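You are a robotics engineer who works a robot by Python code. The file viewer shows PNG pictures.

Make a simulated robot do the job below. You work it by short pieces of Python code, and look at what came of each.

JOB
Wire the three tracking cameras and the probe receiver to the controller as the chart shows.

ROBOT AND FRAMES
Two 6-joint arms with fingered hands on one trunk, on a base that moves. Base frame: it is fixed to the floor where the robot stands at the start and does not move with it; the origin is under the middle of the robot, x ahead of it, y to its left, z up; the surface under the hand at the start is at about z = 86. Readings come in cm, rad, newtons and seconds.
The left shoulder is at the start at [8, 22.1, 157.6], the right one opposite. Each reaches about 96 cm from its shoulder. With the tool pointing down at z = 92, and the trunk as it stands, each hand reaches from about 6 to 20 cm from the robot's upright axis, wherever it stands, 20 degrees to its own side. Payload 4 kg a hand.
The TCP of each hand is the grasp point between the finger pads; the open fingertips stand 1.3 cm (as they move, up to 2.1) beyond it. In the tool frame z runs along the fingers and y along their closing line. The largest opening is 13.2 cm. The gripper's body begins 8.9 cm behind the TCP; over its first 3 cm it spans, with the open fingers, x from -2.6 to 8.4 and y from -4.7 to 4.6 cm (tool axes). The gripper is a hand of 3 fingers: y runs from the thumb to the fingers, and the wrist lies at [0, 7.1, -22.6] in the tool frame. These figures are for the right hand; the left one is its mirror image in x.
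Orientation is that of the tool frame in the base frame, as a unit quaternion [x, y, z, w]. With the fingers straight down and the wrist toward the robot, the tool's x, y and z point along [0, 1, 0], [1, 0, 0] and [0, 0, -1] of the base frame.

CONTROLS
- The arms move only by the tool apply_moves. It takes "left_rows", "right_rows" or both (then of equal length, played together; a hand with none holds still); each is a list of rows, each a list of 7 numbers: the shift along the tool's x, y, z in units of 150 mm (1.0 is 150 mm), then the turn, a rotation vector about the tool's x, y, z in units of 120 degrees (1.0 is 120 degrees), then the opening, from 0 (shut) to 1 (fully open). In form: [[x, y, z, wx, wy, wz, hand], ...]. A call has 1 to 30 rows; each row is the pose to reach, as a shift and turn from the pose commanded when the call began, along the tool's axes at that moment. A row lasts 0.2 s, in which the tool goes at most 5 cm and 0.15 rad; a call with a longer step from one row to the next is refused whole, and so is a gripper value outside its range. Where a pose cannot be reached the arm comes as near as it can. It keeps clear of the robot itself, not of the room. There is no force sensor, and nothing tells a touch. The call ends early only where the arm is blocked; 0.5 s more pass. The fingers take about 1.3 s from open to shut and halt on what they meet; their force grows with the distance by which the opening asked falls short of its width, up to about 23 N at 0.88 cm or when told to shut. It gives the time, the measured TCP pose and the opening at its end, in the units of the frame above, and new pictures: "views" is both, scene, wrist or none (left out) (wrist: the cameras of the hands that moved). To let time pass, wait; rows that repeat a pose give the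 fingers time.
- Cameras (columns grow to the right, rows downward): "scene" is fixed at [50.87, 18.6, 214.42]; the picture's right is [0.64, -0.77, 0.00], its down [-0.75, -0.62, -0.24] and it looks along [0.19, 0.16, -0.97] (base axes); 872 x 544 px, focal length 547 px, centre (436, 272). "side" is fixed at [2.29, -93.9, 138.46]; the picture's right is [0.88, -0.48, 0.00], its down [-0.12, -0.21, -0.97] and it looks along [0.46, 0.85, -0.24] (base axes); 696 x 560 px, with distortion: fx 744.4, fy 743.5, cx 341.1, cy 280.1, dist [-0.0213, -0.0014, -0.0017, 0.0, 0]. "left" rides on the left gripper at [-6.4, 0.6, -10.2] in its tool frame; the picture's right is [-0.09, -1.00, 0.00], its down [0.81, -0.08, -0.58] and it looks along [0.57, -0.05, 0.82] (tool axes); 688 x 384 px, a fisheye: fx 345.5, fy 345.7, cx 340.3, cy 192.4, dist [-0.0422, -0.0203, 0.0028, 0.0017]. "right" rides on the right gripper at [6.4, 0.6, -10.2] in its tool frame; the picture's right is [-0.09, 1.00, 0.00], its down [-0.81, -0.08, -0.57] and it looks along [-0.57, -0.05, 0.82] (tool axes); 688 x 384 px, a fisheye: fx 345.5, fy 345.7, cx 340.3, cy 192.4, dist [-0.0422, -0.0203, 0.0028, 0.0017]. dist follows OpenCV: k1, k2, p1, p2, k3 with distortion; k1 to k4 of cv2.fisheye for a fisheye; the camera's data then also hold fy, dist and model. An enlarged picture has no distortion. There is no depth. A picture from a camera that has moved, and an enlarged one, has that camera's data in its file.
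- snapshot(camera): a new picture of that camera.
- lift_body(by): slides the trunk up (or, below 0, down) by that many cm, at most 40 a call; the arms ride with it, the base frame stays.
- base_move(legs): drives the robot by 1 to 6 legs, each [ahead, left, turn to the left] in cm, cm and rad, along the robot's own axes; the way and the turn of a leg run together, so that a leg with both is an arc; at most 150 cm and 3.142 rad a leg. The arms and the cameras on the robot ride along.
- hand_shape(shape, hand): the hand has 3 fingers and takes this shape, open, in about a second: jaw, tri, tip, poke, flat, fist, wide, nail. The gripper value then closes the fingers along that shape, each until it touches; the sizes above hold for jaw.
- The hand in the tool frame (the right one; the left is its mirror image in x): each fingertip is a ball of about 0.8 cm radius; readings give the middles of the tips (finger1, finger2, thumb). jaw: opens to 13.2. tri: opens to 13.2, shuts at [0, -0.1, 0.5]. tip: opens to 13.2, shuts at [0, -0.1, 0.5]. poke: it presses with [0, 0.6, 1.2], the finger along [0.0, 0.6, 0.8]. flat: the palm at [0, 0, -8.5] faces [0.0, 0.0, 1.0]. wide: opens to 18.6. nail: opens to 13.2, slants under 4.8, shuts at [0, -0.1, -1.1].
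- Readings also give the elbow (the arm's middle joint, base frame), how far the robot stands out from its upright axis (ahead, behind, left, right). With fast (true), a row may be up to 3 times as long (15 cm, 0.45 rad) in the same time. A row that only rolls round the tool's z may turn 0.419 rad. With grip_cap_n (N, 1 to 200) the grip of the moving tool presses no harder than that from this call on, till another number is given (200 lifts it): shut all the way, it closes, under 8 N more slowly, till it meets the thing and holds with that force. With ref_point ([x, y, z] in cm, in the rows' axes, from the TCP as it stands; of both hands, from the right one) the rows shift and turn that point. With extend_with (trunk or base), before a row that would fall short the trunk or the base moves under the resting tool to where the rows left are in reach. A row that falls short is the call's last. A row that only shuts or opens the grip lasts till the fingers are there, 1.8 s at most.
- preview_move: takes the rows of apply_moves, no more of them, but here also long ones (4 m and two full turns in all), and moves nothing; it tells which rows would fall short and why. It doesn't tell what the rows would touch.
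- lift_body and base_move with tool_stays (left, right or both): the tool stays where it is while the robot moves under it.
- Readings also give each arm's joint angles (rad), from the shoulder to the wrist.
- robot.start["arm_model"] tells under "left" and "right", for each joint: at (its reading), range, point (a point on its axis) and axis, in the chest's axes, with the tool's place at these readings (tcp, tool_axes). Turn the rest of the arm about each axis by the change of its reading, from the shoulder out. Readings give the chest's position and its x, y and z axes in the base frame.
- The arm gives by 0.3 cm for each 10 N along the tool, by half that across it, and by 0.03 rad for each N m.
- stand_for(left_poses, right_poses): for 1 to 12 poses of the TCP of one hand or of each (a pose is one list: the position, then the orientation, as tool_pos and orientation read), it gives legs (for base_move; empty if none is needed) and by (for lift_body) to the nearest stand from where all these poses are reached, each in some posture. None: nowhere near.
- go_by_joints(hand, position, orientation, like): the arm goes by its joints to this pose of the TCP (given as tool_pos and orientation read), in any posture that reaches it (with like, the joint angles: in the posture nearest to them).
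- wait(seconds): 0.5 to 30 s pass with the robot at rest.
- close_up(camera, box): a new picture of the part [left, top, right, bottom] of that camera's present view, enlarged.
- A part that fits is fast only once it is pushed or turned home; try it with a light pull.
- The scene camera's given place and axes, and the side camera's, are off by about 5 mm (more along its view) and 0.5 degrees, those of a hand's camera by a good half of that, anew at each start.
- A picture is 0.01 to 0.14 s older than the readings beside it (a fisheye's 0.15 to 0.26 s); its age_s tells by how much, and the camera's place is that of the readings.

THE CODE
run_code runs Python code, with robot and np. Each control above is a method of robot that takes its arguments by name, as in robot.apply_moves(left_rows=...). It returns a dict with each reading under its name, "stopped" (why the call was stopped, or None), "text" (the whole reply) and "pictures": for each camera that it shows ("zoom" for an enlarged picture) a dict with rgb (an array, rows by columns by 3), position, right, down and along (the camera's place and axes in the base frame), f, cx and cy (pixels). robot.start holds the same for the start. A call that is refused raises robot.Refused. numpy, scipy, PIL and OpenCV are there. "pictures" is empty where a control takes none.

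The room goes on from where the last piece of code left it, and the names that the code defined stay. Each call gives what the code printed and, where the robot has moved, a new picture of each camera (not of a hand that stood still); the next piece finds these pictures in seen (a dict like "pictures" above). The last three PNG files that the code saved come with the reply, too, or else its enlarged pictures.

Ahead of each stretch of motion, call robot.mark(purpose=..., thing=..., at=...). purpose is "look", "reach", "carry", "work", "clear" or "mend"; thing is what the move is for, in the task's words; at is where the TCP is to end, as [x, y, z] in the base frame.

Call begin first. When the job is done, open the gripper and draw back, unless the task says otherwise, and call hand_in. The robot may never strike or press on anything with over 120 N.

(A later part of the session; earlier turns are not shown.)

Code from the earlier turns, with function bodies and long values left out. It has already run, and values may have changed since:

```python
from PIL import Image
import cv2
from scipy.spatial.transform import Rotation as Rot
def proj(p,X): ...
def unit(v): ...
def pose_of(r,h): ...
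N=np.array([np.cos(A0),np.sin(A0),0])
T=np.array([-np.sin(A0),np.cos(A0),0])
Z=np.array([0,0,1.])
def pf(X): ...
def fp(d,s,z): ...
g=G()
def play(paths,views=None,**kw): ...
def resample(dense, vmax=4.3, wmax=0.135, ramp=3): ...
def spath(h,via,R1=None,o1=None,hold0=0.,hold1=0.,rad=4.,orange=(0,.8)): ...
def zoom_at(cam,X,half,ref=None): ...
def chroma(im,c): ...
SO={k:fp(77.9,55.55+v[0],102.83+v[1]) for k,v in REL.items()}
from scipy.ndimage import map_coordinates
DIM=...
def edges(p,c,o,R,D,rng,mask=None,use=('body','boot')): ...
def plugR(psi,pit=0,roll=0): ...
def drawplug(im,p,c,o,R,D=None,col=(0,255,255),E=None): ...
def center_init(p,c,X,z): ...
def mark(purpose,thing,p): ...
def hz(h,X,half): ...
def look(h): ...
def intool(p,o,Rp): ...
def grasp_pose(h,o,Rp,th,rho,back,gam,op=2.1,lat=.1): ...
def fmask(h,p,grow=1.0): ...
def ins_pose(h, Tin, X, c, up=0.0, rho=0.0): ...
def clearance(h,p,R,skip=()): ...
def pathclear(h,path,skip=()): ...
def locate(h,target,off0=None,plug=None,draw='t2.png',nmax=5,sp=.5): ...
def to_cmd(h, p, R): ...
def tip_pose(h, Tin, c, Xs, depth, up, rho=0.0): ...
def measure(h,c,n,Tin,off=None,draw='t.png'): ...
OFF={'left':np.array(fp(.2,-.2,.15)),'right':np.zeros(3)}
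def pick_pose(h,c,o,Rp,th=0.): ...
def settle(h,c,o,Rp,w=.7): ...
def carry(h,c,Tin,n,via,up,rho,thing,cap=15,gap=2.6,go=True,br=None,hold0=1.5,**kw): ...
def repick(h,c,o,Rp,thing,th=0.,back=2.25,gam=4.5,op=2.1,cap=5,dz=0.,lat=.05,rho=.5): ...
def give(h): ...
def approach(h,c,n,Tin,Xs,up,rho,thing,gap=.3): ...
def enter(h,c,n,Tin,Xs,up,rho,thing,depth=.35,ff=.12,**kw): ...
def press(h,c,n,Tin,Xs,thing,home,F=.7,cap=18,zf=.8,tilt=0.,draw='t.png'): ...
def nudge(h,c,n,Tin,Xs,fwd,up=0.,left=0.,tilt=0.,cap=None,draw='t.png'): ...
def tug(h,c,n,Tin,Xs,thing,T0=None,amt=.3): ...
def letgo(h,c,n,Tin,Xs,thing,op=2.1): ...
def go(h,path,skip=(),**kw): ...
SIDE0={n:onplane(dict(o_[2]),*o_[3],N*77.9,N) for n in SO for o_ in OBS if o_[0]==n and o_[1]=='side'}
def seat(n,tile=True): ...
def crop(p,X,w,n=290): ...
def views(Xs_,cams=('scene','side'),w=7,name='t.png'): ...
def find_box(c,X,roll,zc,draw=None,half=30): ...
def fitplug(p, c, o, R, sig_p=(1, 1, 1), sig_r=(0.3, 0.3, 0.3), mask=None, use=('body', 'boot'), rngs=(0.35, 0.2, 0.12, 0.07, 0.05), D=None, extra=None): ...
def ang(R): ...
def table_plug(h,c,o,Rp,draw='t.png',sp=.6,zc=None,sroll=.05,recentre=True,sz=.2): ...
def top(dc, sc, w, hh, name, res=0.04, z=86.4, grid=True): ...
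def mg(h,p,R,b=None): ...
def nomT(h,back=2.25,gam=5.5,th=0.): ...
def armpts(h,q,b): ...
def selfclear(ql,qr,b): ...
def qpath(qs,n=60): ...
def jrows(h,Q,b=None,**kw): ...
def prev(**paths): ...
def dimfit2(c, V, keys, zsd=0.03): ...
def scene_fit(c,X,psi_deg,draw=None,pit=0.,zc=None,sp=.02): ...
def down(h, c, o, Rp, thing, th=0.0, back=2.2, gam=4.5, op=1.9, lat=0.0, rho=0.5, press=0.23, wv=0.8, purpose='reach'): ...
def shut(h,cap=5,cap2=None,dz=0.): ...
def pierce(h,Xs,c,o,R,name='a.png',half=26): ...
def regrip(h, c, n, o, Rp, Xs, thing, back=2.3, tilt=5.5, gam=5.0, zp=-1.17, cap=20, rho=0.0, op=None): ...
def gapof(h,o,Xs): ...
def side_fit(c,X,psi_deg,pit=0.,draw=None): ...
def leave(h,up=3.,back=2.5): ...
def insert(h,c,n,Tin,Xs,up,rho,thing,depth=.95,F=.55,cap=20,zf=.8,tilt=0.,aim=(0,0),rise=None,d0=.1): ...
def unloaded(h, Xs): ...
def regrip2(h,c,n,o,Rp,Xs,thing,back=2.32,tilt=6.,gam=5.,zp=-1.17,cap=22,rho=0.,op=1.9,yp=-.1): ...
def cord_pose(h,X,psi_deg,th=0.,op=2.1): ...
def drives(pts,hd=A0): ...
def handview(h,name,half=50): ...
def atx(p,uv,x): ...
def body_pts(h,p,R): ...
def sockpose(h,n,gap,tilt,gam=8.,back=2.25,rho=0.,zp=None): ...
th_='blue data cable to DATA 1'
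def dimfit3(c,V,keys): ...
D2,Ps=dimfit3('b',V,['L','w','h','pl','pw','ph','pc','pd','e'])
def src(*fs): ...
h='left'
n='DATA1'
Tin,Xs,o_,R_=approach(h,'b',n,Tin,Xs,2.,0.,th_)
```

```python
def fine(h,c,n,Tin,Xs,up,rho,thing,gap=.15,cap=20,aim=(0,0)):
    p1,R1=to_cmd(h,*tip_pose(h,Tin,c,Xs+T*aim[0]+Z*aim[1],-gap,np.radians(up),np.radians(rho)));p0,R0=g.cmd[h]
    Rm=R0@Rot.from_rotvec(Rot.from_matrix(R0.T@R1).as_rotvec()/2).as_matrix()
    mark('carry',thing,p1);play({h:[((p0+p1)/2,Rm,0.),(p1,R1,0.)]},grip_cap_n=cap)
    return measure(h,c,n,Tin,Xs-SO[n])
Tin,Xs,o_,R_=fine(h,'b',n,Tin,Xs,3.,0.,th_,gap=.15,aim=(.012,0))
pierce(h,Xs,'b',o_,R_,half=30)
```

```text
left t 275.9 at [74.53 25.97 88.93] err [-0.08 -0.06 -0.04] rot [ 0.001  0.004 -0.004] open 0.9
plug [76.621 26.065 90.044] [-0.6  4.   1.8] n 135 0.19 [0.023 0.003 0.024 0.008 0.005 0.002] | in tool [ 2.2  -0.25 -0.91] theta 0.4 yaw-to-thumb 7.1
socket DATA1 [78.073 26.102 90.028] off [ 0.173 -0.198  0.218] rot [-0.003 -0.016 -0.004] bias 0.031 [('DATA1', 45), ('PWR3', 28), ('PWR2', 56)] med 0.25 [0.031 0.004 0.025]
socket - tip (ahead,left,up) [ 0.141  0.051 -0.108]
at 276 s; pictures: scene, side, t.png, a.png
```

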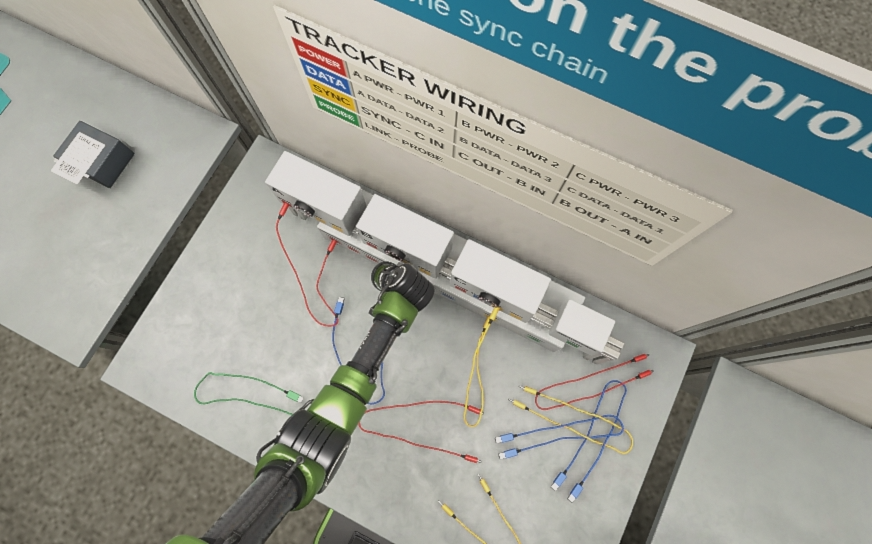

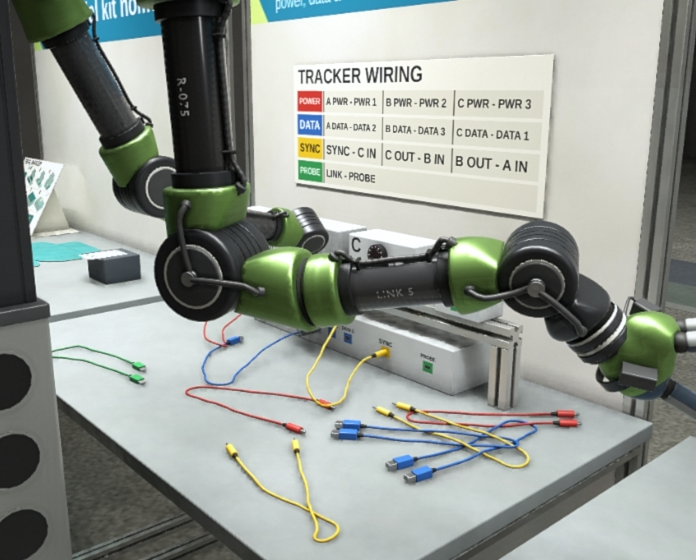

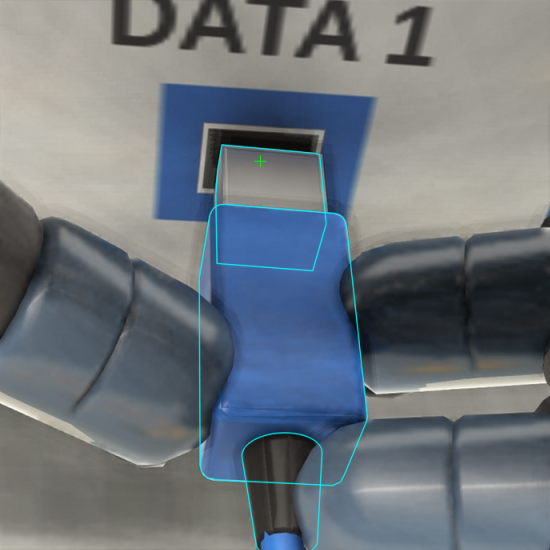

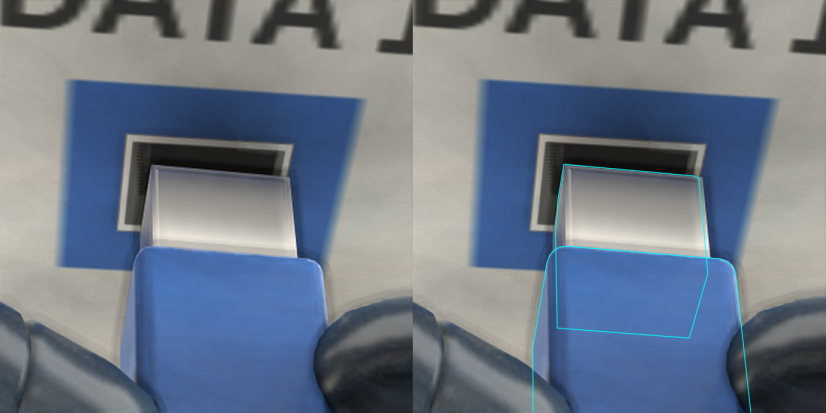

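```python
Tent=Tin
Tin,Xs,o_,R_=insert(h,'b',n,Tin,Xs,3.5,0.,th_,depth=.95,F=.4,cap=20,tilt=2.,aim=(.03,0))
gapof(h,o_,Xs)
pierce(h,Xs,'b',o_,R_,half=30)
```

```text
left t 277.7 at [75.55 26.04 88.9 ] err [-0.6   0.01 -0.3 ] rot [0.002 0.009 0.   ] open 0.9
[[-1.18, 1.07, -1.1], [1.15, 1.32, -1.04], [0.01, -1.18, -1.34]]
plug [77.802 26.072 89.745] [1.  9.4 2.5] n 110 0.52 [0.025 0.004 0.026 0.012 0.007 0.003] | in tool [ 2.31 -0.26 -0.71] theta -4.1 yaw-to-thumb 7.3
socket DATA1 [78.117 26.071 89.849] off [ 0.217 -0.229  0.039] rot [-0.002 -0.004 -0.005] bias 0.026 [('DATA1', 26), ('PWR3', 37), ('PWR2', 56)] med 0.22 [0.04  0.004 0.033]
socket - tip (ahead,left,up) [-0.981 -0.023 -0.111]
gap on the axis 0.432
gap on the axis 0.432
at 281 s; pictures: scene, left, side, t.png, a.png
```

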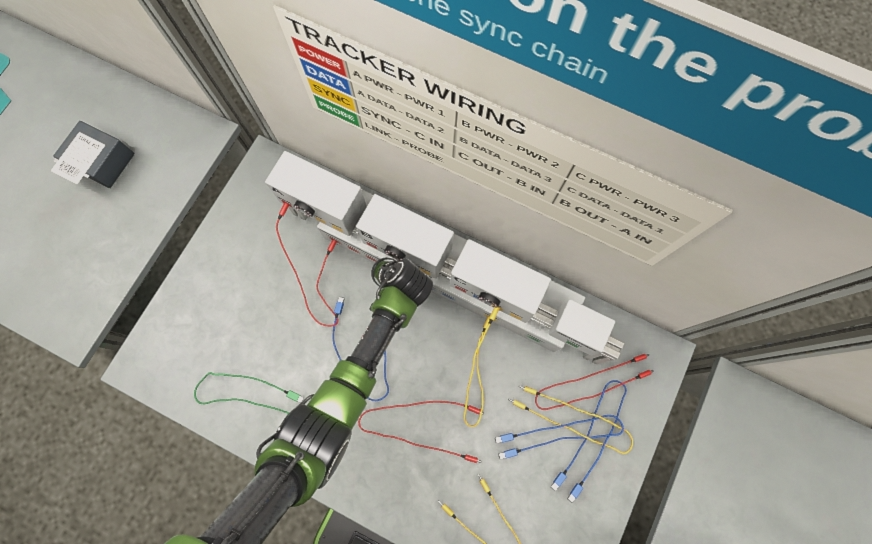

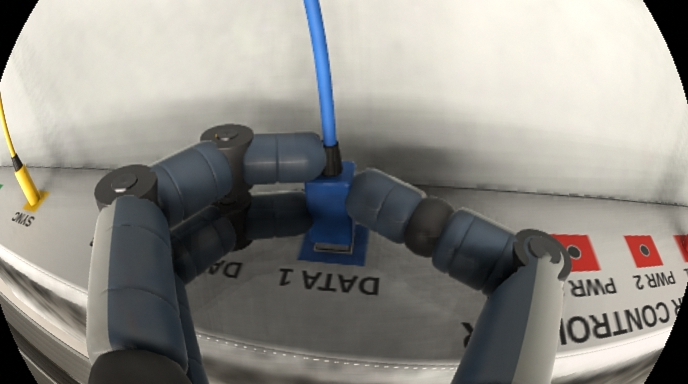

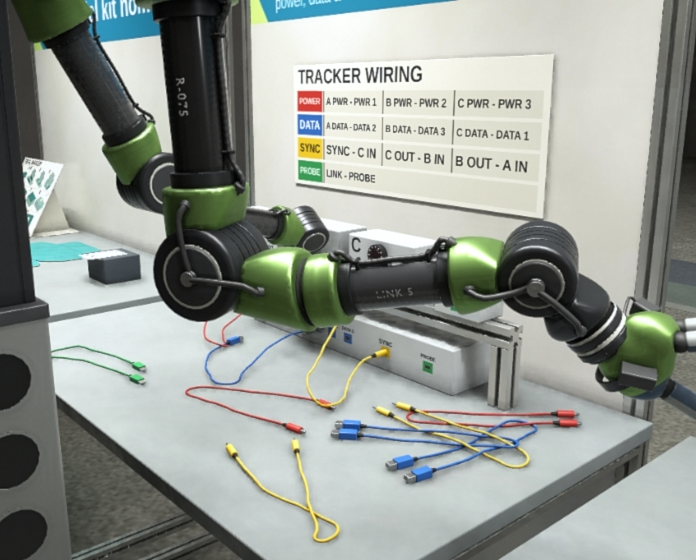

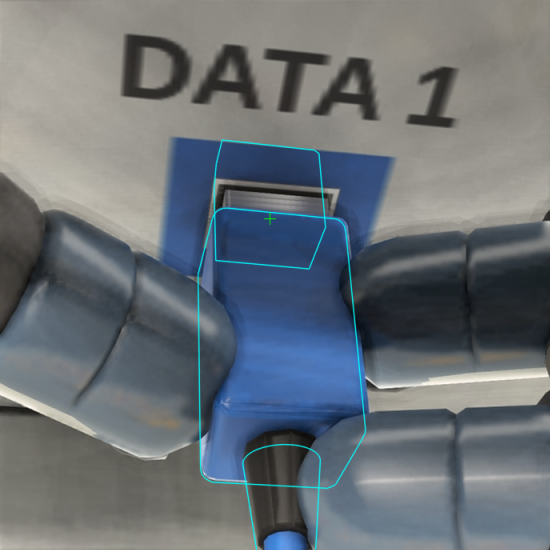

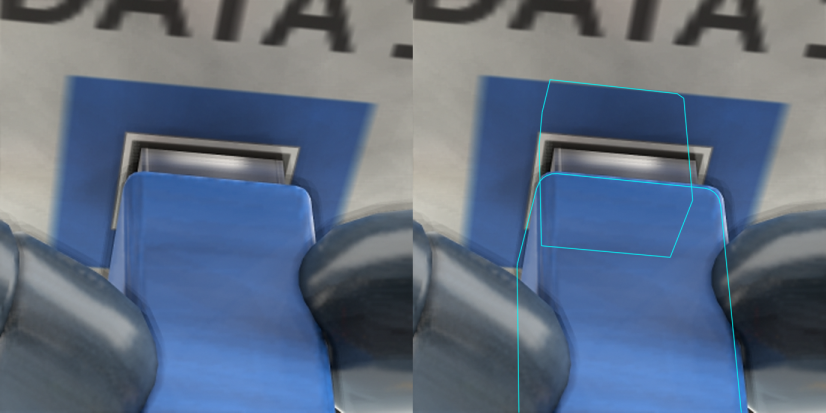

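```python
_edges0=edges
g.nopin=False
def edges(p,c,o,R,D,rng,mask=None,use=('body','boot')):
    if g.nopin: use=tuple(u for u in use if u!='pin')
    return _edges0(p,c,o,R,D,rng,mask,use)
_measure0=measure
def measure(h,c,n,Tin,off=None,draw='t.png'):
    if not(g.nopin and c in 'bg'): return _measure0(h,c,n,Tin,off,draw)
    look(h);t,Rt=g.last[h]['_tool'];o=t+Rt@Tin[0];Rp=Rt@Tin[1]
    Xs=locate(h,n,off0=off,plug=(c,o,Rp),draw=None)
    pz=hz(h,o-Rp[:,0]*1.2,75);ps=np.arctan2(Rp[1,0],Rp[0,0])
    d=unit(o-pz['position']);o=o+d*(Xs[2]-o[2])/d[2]
    def ex(o,R):
        e=o+R[:,0]*((Xs-o)@N+.3)-Xs;return np.r_[e@T/.05,e[2]/.03]
    o,Rp,inf=fitplug(pz,c,o,plugR(ps,.02,0),sig_p=(.3,.3,.3),sig_r=(.03,.05,.06),mask=fmask(h,pz),extra=ex,rngs=(.2,.12,.07,.05))
    Tn=intool(pz,o,Rp);print('plug',pf(o).round(3),ang(Rp),inf['n'],inf['med'],'in tool',Tn[0].round(2),'socket-face',pf(Xs-o).round(3))
    if draw:
        pz=hz(h,o-Rp[:,0]*.9,70);im=drawplug(pz['rgb'].copy(),pz,c,o,Rp)
        Image.fromarray(cv2.resize(np.hstack([pz['rgb'][::-1,::-1][:,100:-100],im[::-1,::-1][:,100:-100]]),None,fx=.8,fy=.8,interpolation=cv2.INTER_AREA)).save(draw)
    return Tn,Xs,o,Rp
g.nopin=True
Tin,Xs,o_,R_=measure(h,'b',n,Tent,Xs-SO[n]);gapof(h,o_,Xs);print(g.free,Tent[0])
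print(pathclear(h,[(*pose_of(g.r,h),.07)]))
```

```text
socket DATA1 [78.124 26.069 89.847] off [ 0.224 -0.231  0.037] rot [-0.001 -0.004 -0.004] bias 0.023 [('DATA1', 26), ('PWR3', 38), ('PWR2', 56)] med 0.24 [0.029 0.004 0.024]
plug [77.659 26.073 89.827] [-0.4  2.5  0.5] 92 0.22 in tool [ 2.13 -0.24 -0.79] socket-face [ 0.464 -0.004  0.02 ]
gap on the axis 0.486
(array([68.294, 41.812, 88.956]), 0.95) [ 2.199 -0.245 -0.907]
{'dev': 0.54, 'lens': 0.25, 'plugs': 12.78, 'table': 3.06}
at 284 s; pictures: t.png
```

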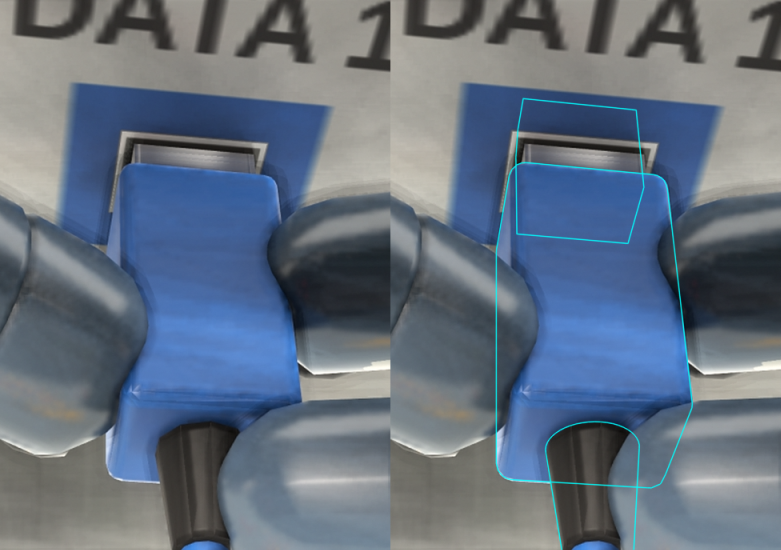

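```python
Tin,Xs,o_,R_=press(h,'b',n,Tin,Xs,th_,1.5,F=.7,cap=22,tilt=2.5)
gapof(h,o_,Xs);print(pathclear(h,[(*pose_of(g.r,h),.07)]))
```

```text
left t 285.4 at [76.23 25.99 89.02] err [-0.78 -0.03 -0.37] rot [ 0.     0.01  -0.001] open 0.84
[[-1.23, 1.12, -1.22], [1.15, 1.32, -1.04], [0.01, -1.18, -1.34]]
socket DATA1 [78.071 26.055 89.992] off [ 0.171 -0.245  0.182] rot [ 0.001 -0.015 -0.001] bias 0.030 [('DATA1', 17), ('PWR3', 44), ('PWR2', 56)] med 0.31 [0.033 0.012 0.027]
plug [78.061 26.061 89.985] [-0.5  2.8  1.2] 95 0.27 in tool [ 2.1  -0.21 -0.71] socket-face [ 0.01  -0.006  0.008]
gap on the axis 0.020
{'dev': 0.01, 'lens': 0.34, 'plugs': 12.85, 'table': 3.18}
at 285 s; pictures: scene, left, side, t.png
```

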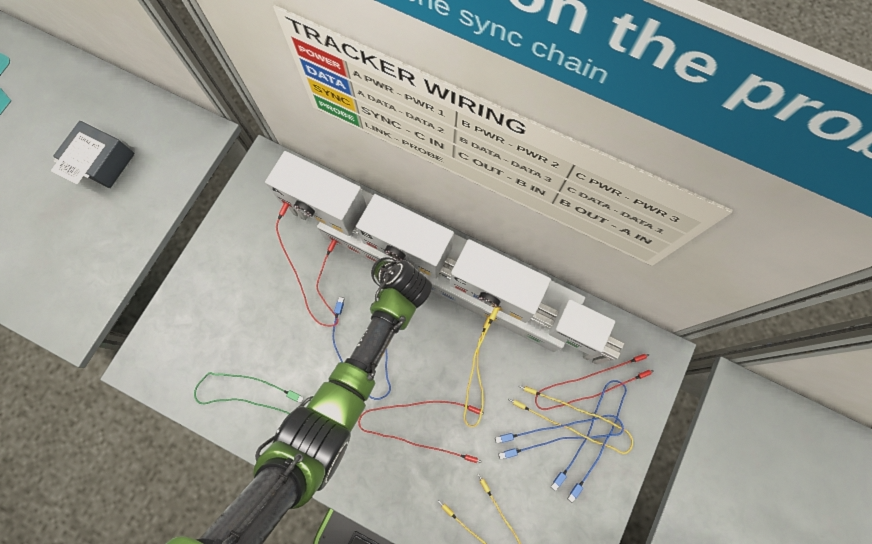

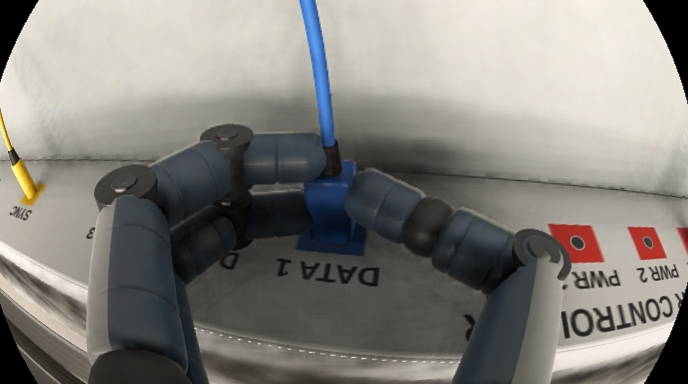

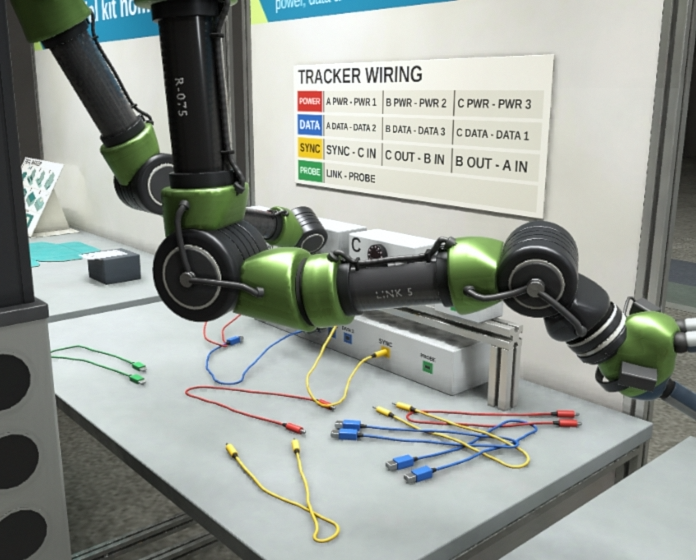

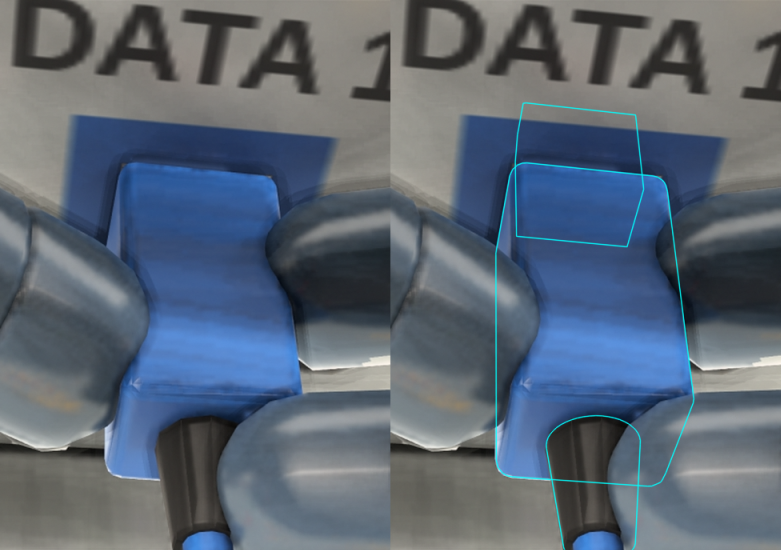

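```python
Tin,Xs,o_,R_=nudge(h,'b',n,Tin,Xs,.25,up=.08)
gapof(h,o_,Xs)
```

```text
left t 286.3 at [76.26 25.96 89.01] err [-1.01 -0.05 -0.46] rot [ 0.001  0.012 -0.001] open 0.85
[[-1.23, 1.12, -1.22], [1.15, 1.32, -1.04], [0.01, -1.18, -1.34]]
socket DATA1 [78.107 26.063 89.932] off [ 0.207 -0.237  0.122] rot [ 0.001 -0.003 -0.   ] bias 0.026 [('DATA1', 15), ('PWR3', 45), ('PWR2', 56)] med 0.18 [0.033 0.011 0.026]
plug [78.08  26.05  89.947] [-0.1  2.1  1.1] 95 0.26 in tool [ 2.1  -0.23 -0.67] socket-face [ 0.026  0.013 -0.015]
gap on the axis 0.008
at 286 s; pictures: scene, side, t.png
```

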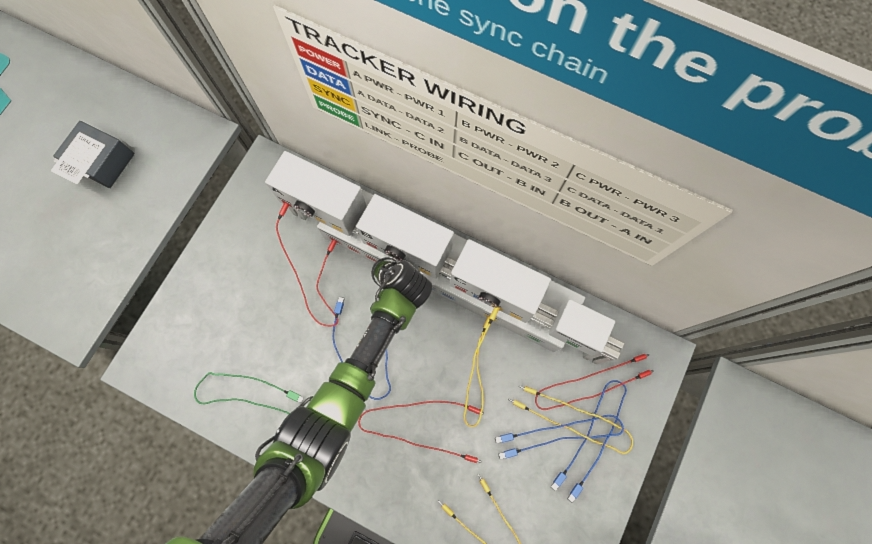

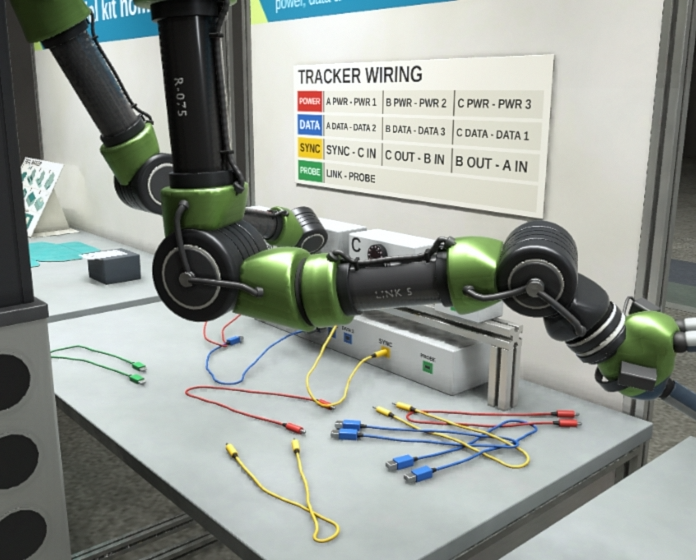

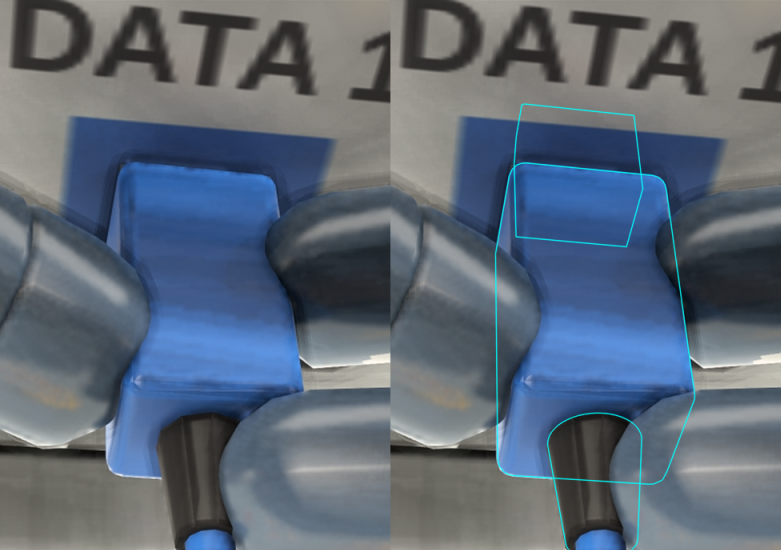

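```python
Tin,Xs,o_,R_=tug(h,'b',n,Tin,Xs,th_,T0=Tent)
gapof(h,o_,Xs)
top(55,15,75,110,'top.png',9)
```

```text
left t 287.4 at [76.07 25.91 88.91] err [ 0.24 -0.14  0.14] rot [ 0.002 -0.005  0.002] open 0.85
socket DATA1 [78.059 26.101 89.94 ] off [ 0.159 -0.199  0.13 ] rot [-0.001 -0.006 -0.003] bias 0.028 [('DATA1', 17), ('PWR3', 44), ('PWR2', 56)] med 0.22 [0.037 0.011 0.028]
plug [78.025 26.095 89.922] [-0.1  3.7  0.9] 94 0.21 in tool [ 2.14 -0.24 -0.76] socket-face [0.034 0.007 0.019]
gap on the axis 0.057
at 287 s; pictures: scene, side, top.png
```

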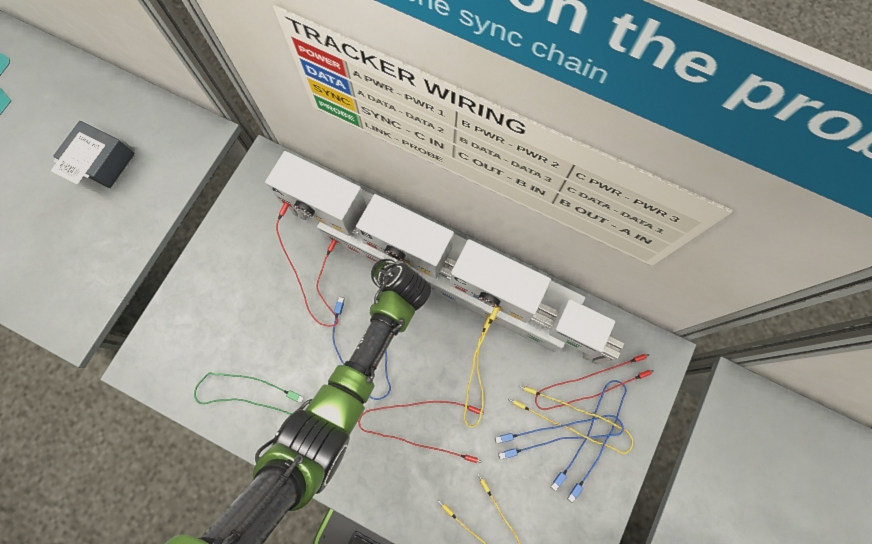

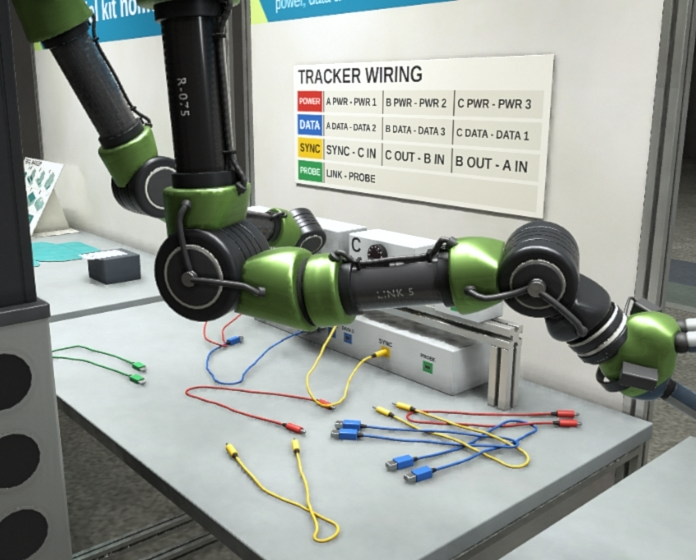

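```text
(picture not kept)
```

```python
Tin,Xs,o_,R_=letgo(h,'b',n,Tin,Xs,th_,op=2.5);gapof(h,o_,Xs)
g.nopin=False
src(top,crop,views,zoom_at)
```

```text
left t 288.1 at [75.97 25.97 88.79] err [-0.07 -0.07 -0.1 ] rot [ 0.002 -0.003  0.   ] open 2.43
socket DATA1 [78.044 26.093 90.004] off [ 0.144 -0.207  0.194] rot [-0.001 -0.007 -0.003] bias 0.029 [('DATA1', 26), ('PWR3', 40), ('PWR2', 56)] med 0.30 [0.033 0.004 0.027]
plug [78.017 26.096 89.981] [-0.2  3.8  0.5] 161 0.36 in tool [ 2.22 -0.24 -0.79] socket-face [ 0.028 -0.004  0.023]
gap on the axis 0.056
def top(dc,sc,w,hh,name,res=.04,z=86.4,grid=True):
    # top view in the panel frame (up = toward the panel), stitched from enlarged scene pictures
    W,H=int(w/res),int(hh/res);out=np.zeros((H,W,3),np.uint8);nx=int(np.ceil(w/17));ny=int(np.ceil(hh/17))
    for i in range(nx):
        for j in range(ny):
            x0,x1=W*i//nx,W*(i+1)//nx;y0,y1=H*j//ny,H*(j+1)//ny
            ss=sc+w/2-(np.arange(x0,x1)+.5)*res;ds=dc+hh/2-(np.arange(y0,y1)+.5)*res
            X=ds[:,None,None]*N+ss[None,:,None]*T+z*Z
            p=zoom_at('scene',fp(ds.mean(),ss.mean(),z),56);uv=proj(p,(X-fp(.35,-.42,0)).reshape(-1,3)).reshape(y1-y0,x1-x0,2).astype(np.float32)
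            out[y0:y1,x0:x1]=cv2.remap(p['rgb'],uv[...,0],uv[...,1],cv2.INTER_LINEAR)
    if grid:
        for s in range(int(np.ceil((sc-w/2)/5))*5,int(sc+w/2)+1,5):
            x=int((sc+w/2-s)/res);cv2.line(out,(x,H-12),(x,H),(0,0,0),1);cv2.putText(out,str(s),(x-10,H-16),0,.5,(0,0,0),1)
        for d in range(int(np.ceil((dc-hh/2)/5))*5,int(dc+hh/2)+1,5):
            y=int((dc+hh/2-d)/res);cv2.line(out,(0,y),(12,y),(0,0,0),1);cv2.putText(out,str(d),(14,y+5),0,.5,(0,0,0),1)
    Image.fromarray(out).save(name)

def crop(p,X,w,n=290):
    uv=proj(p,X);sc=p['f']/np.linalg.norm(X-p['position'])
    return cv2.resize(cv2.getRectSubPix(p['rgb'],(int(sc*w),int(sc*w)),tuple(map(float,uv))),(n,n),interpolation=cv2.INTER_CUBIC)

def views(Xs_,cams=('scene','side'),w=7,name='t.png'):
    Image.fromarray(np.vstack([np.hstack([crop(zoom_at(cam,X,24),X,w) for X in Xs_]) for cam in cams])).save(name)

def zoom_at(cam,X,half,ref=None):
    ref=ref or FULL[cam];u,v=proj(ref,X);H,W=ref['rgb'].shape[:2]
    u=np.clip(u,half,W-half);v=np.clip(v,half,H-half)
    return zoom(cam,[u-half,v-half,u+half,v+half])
at 288 s; pictures: scene, left, side, t.png
```

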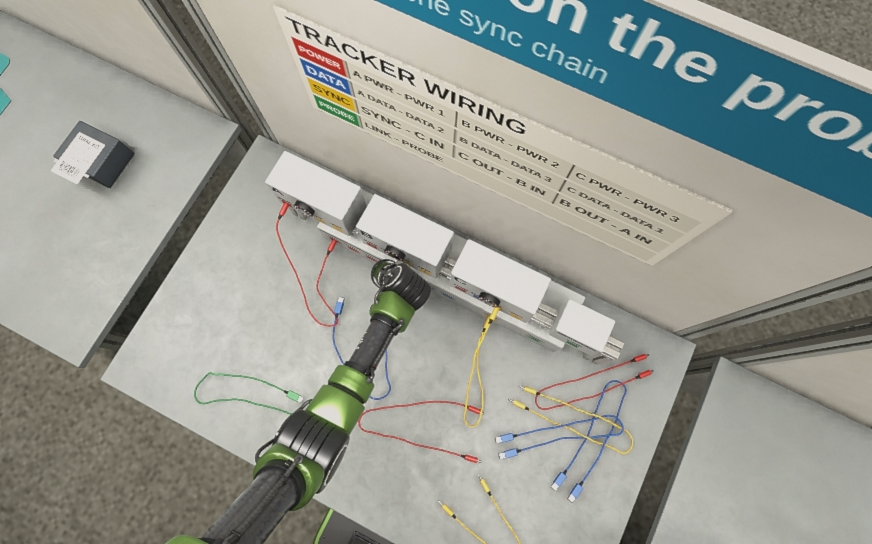

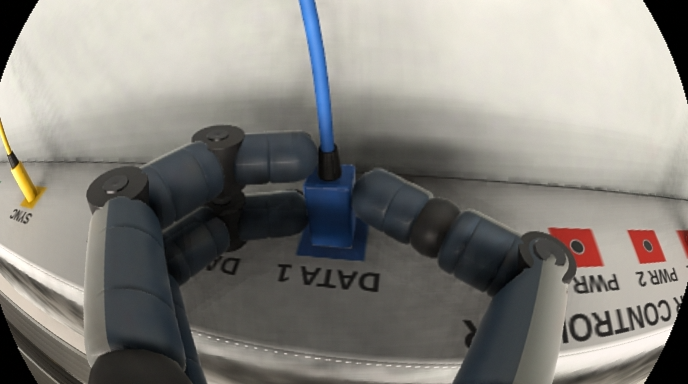

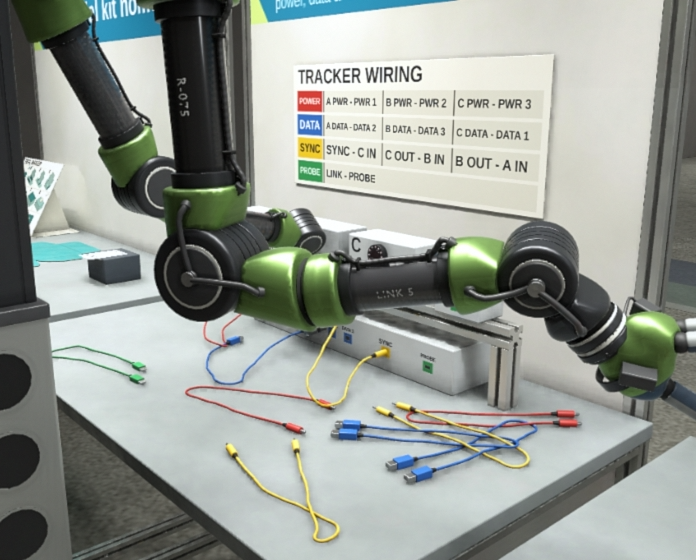

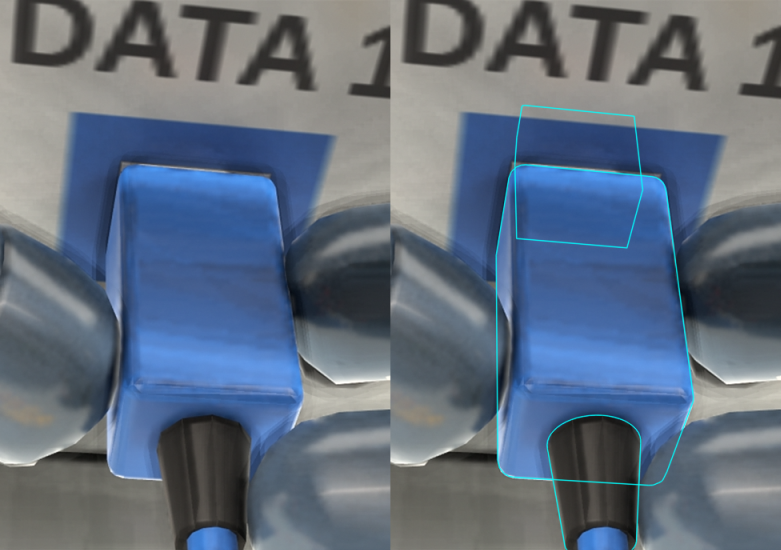

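```python
top(60,35,34,34,'top.png',.04)
p=zoom_at('side',fp(62,36,87),45);Image.fromarray(p['rgb']).save('a.png')
```

```text
at 288 s; pictures: top.png, a.png
```

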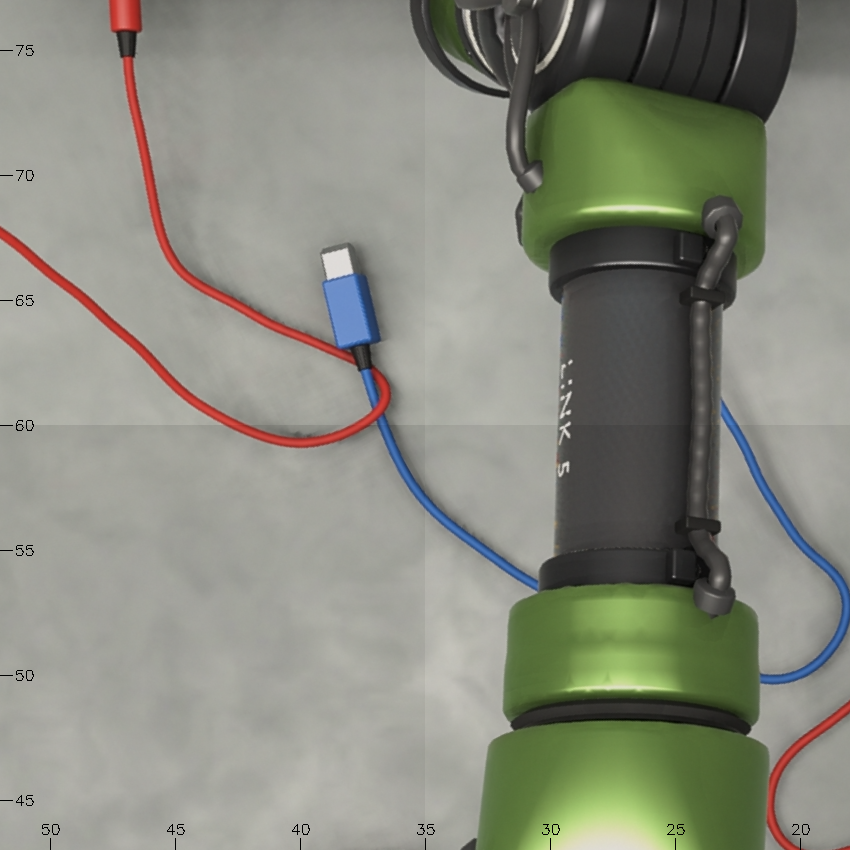

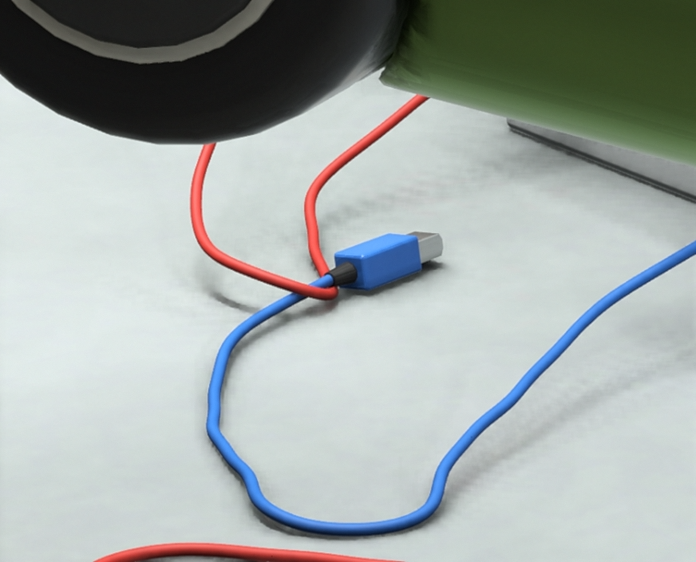

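```python
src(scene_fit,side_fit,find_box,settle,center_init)
ps=zoom_at('scene',fp(62,42,87),40);pd=zoom_at('side',fp(62,42,88),45)
def cmask(p,c,th=35): return chroma(cv2.GaussianBlur(p['rgb'].astype(np.float32),(0,0),1),c)>th
from scipy.ndimage import distance_transform_edt as edt
ms,md=cmask(ps,'r'),cmask(pd,'r');dd=edt(md)
print(SIDE0['PWR1']-SO['PWR1'],SIDE0['DATA1']-SO['DATA1'])
offS=-fp(.35,-.42,0);offD=SIDE0['PWR1']-SO['PWR1']
for s in np.arange(37,50,1.):
    ds=np.arange(57,72,.02);uv=proj(ps,np.array([fp(d,s,86.4) for d in ds])+offS);v=ms[np.clip(uv[:,1].astype(int),0,ms.shape[0]-1),np.clip(uv[:,0].astype(int),0,ms.shape[1]-1)]
    e=np.flatnonzero(np.diff(v.astype(int)));out=[]
    for a,b_ in zip(e[::2],e[1::2]):
        X=fp((ds[a]+ds[b_])/2,s,86.4);C=ps['position']-offS;zs=np.arange(85.6,96,.02);L=X+(C-X)*((zs-86.4)/(C[2]-86.4))[:,None]
        u2=proj(pd,L+offD);w=map_coordinates(dd,[u2[:,1],u2[:,0]],order=1,mode='nearest');ee=np.flatnonzero(np.diff(np.r_[0,(w>0).astype(int),0]))
        out.append([pf(L[min((i+j)//2,len(L)-1)]).round(1).tolist() for i,j in zip(ee[::2],ee[1::2])])
    print(s,out)
```

```text
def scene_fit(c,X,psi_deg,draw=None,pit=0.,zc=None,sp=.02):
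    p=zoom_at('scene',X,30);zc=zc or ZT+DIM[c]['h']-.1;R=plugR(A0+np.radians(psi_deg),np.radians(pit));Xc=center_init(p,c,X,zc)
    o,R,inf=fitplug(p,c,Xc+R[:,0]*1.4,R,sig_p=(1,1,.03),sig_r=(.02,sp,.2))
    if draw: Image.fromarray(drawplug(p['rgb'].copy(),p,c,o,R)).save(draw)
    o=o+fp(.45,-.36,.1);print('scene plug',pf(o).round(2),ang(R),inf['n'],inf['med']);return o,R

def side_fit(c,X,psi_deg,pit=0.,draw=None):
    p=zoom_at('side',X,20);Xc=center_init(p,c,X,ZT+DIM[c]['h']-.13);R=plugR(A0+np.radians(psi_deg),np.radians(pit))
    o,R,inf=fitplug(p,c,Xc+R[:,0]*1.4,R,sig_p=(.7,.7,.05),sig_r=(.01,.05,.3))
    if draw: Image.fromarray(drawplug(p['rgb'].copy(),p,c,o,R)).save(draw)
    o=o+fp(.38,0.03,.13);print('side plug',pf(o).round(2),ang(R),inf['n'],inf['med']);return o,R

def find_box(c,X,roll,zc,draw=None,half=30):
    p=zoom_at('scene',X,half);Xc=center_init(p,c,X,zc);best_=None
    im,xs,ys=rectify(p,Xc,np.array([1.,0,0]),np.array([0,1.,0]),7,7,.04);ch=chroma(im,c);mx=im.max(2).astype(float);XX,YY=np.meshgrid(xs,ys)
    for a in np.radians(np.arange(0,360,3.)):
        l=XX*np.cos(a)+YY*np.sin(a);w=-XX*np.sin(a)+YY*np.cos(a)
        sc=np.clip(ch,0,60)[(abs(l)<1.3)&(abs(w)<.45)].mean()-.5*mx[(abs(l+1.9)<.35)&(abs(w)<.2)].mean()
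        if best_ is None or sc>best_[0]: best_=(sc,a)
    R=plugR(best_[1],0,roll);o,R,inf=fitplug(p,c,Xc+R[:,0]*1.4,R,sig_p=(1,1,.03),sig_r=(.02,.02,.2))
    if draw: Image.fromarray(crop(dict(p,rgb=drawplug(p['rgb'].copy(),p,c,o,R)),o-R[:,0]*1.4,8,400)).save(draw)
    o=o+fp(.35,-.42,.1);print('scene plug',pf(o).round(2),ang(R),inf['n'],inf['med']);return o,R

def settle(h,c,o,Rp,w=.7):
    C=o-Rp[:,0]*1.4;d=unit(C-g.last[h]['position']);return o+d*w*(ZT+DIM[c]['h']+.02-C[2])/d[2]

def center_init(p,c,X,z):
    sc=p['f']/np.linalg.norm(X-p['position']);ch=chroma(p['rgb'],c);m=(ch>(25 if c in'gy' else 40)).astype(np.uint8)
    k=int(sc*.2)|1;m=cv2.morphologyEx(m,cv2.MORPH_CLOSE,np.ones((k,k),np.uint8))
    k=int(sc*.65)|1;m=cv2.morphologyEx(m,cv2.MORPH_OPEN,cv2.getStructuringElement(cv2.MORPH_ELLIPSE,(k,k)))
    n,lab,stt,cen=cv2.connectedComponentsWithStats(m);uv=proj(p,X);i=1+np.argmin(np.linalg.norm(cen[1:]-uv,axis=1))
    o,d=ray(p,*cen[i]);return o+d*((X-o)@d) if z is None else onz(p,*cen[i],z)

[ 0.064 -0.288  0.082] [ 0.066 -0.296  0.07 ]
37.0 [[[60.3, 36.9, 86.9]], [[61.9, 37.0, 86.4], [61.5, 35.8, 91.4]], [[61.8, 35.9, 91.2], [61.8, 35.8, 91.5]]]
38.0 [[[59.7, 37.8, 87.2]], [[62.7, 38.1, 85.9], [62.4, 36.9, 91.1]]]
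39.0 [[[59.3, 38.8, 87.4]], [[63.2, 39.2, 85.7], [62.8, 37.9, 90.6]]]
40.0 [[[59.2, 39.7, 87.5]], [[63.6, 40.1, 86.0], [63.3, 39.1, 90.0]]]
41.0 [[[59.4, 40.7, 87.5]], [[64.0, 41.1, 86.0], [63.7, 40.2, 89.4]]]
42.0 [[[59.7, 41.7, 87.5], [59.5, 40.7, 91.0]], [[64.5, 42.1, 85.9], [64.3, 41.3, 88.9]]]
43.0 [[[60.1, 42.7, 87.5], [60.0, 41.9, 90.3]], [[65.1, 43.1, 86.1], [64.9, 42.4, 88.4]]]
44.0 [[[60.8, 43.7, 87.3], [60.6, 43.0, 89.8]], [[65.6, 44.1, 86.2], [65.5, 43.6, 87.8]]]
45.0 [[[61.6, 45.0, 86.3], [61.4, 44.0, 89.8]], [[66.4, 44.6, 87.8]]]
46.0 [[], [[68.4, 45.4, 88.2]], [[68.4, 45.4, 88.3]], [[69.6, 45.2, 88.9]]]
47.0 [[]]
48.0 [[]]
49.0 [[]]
at 288 s; pictures: 1168_zoom.png, 1169_zoom.png
```

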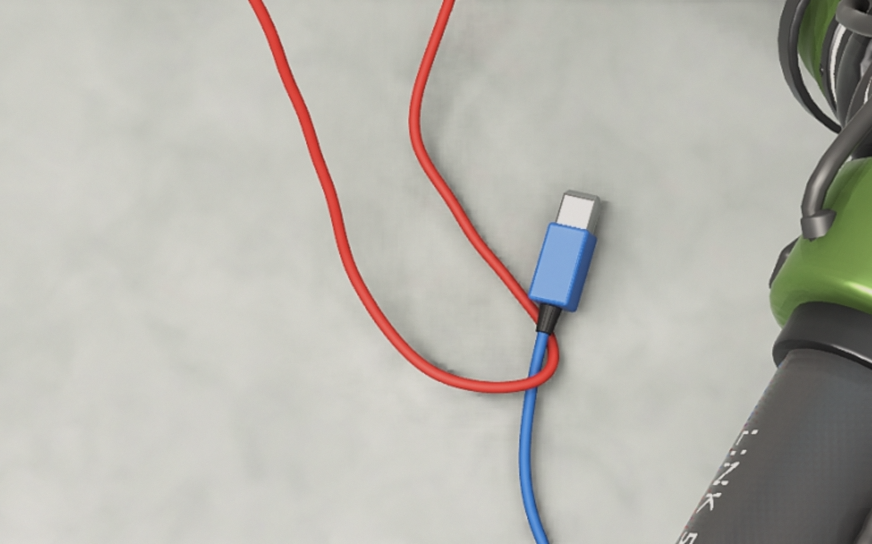

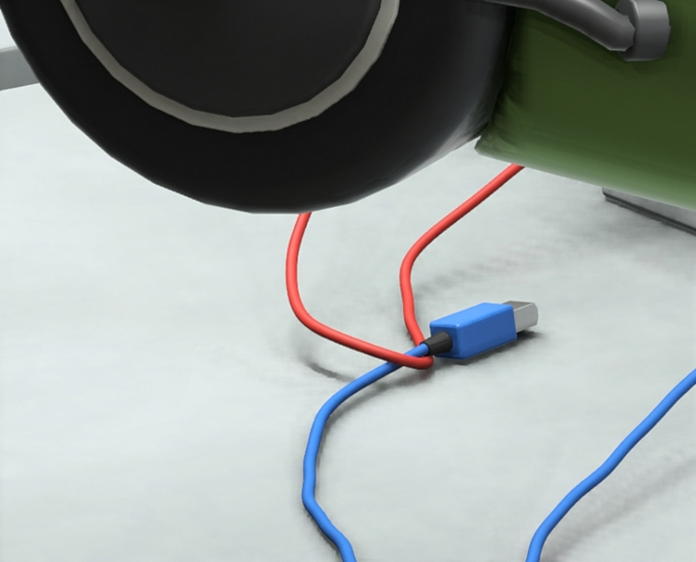

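```python
oA,RA=scene_fit('b',fp(64.6,38,86.6),12)
pg,Rg=grasp_pose(h,oA,RA,np.radians(0),np.radians(.5),.5,0.,lat=0.)
ph=pg+Z*2.2
th_='free plug of the blue data cable, caught in the red lead'
path=resample(spath(h,leave(h,3.5,3.)+[ph+Z*2.5-T*3,ph],Rg,2.4/13.2,hold0=2.5,hold1=1.5,rad=3))
mark('reach',th_,ph);go(h,path,skip=('DATA1',))
o_,R_=table_plug(h,'b',oA,RA)
```

```text
scene plug [65.97 38.27 86.64] [13.4 -0.1 -3.3] 164 0.79
left 7 rows; min margin 0.56 jump 0.14 q end [ 0.22  0.24  0.    1.09 -0.7  -1.39 -1.41] tilt max 12 zmin 88.0
{'dev': 0.57, 'lens': 0.42, 'plugs': 10.2, 'table': 2.28}
left t 290.1 at [65.81 38.28 87.98] err [ 0.31  0.19 -0.  ] rot [-0.001 -0.002 -0.002] open 2.39
table plug [66.06 38.47 86.66] [13.2 -1.1 -6.9] 197 0.25 in tool [ 0.34 -0.27  1.36] tool-cmd [0.29 0.05 0.04]
at 290 s; pictures: scene, left, side, t.png
```

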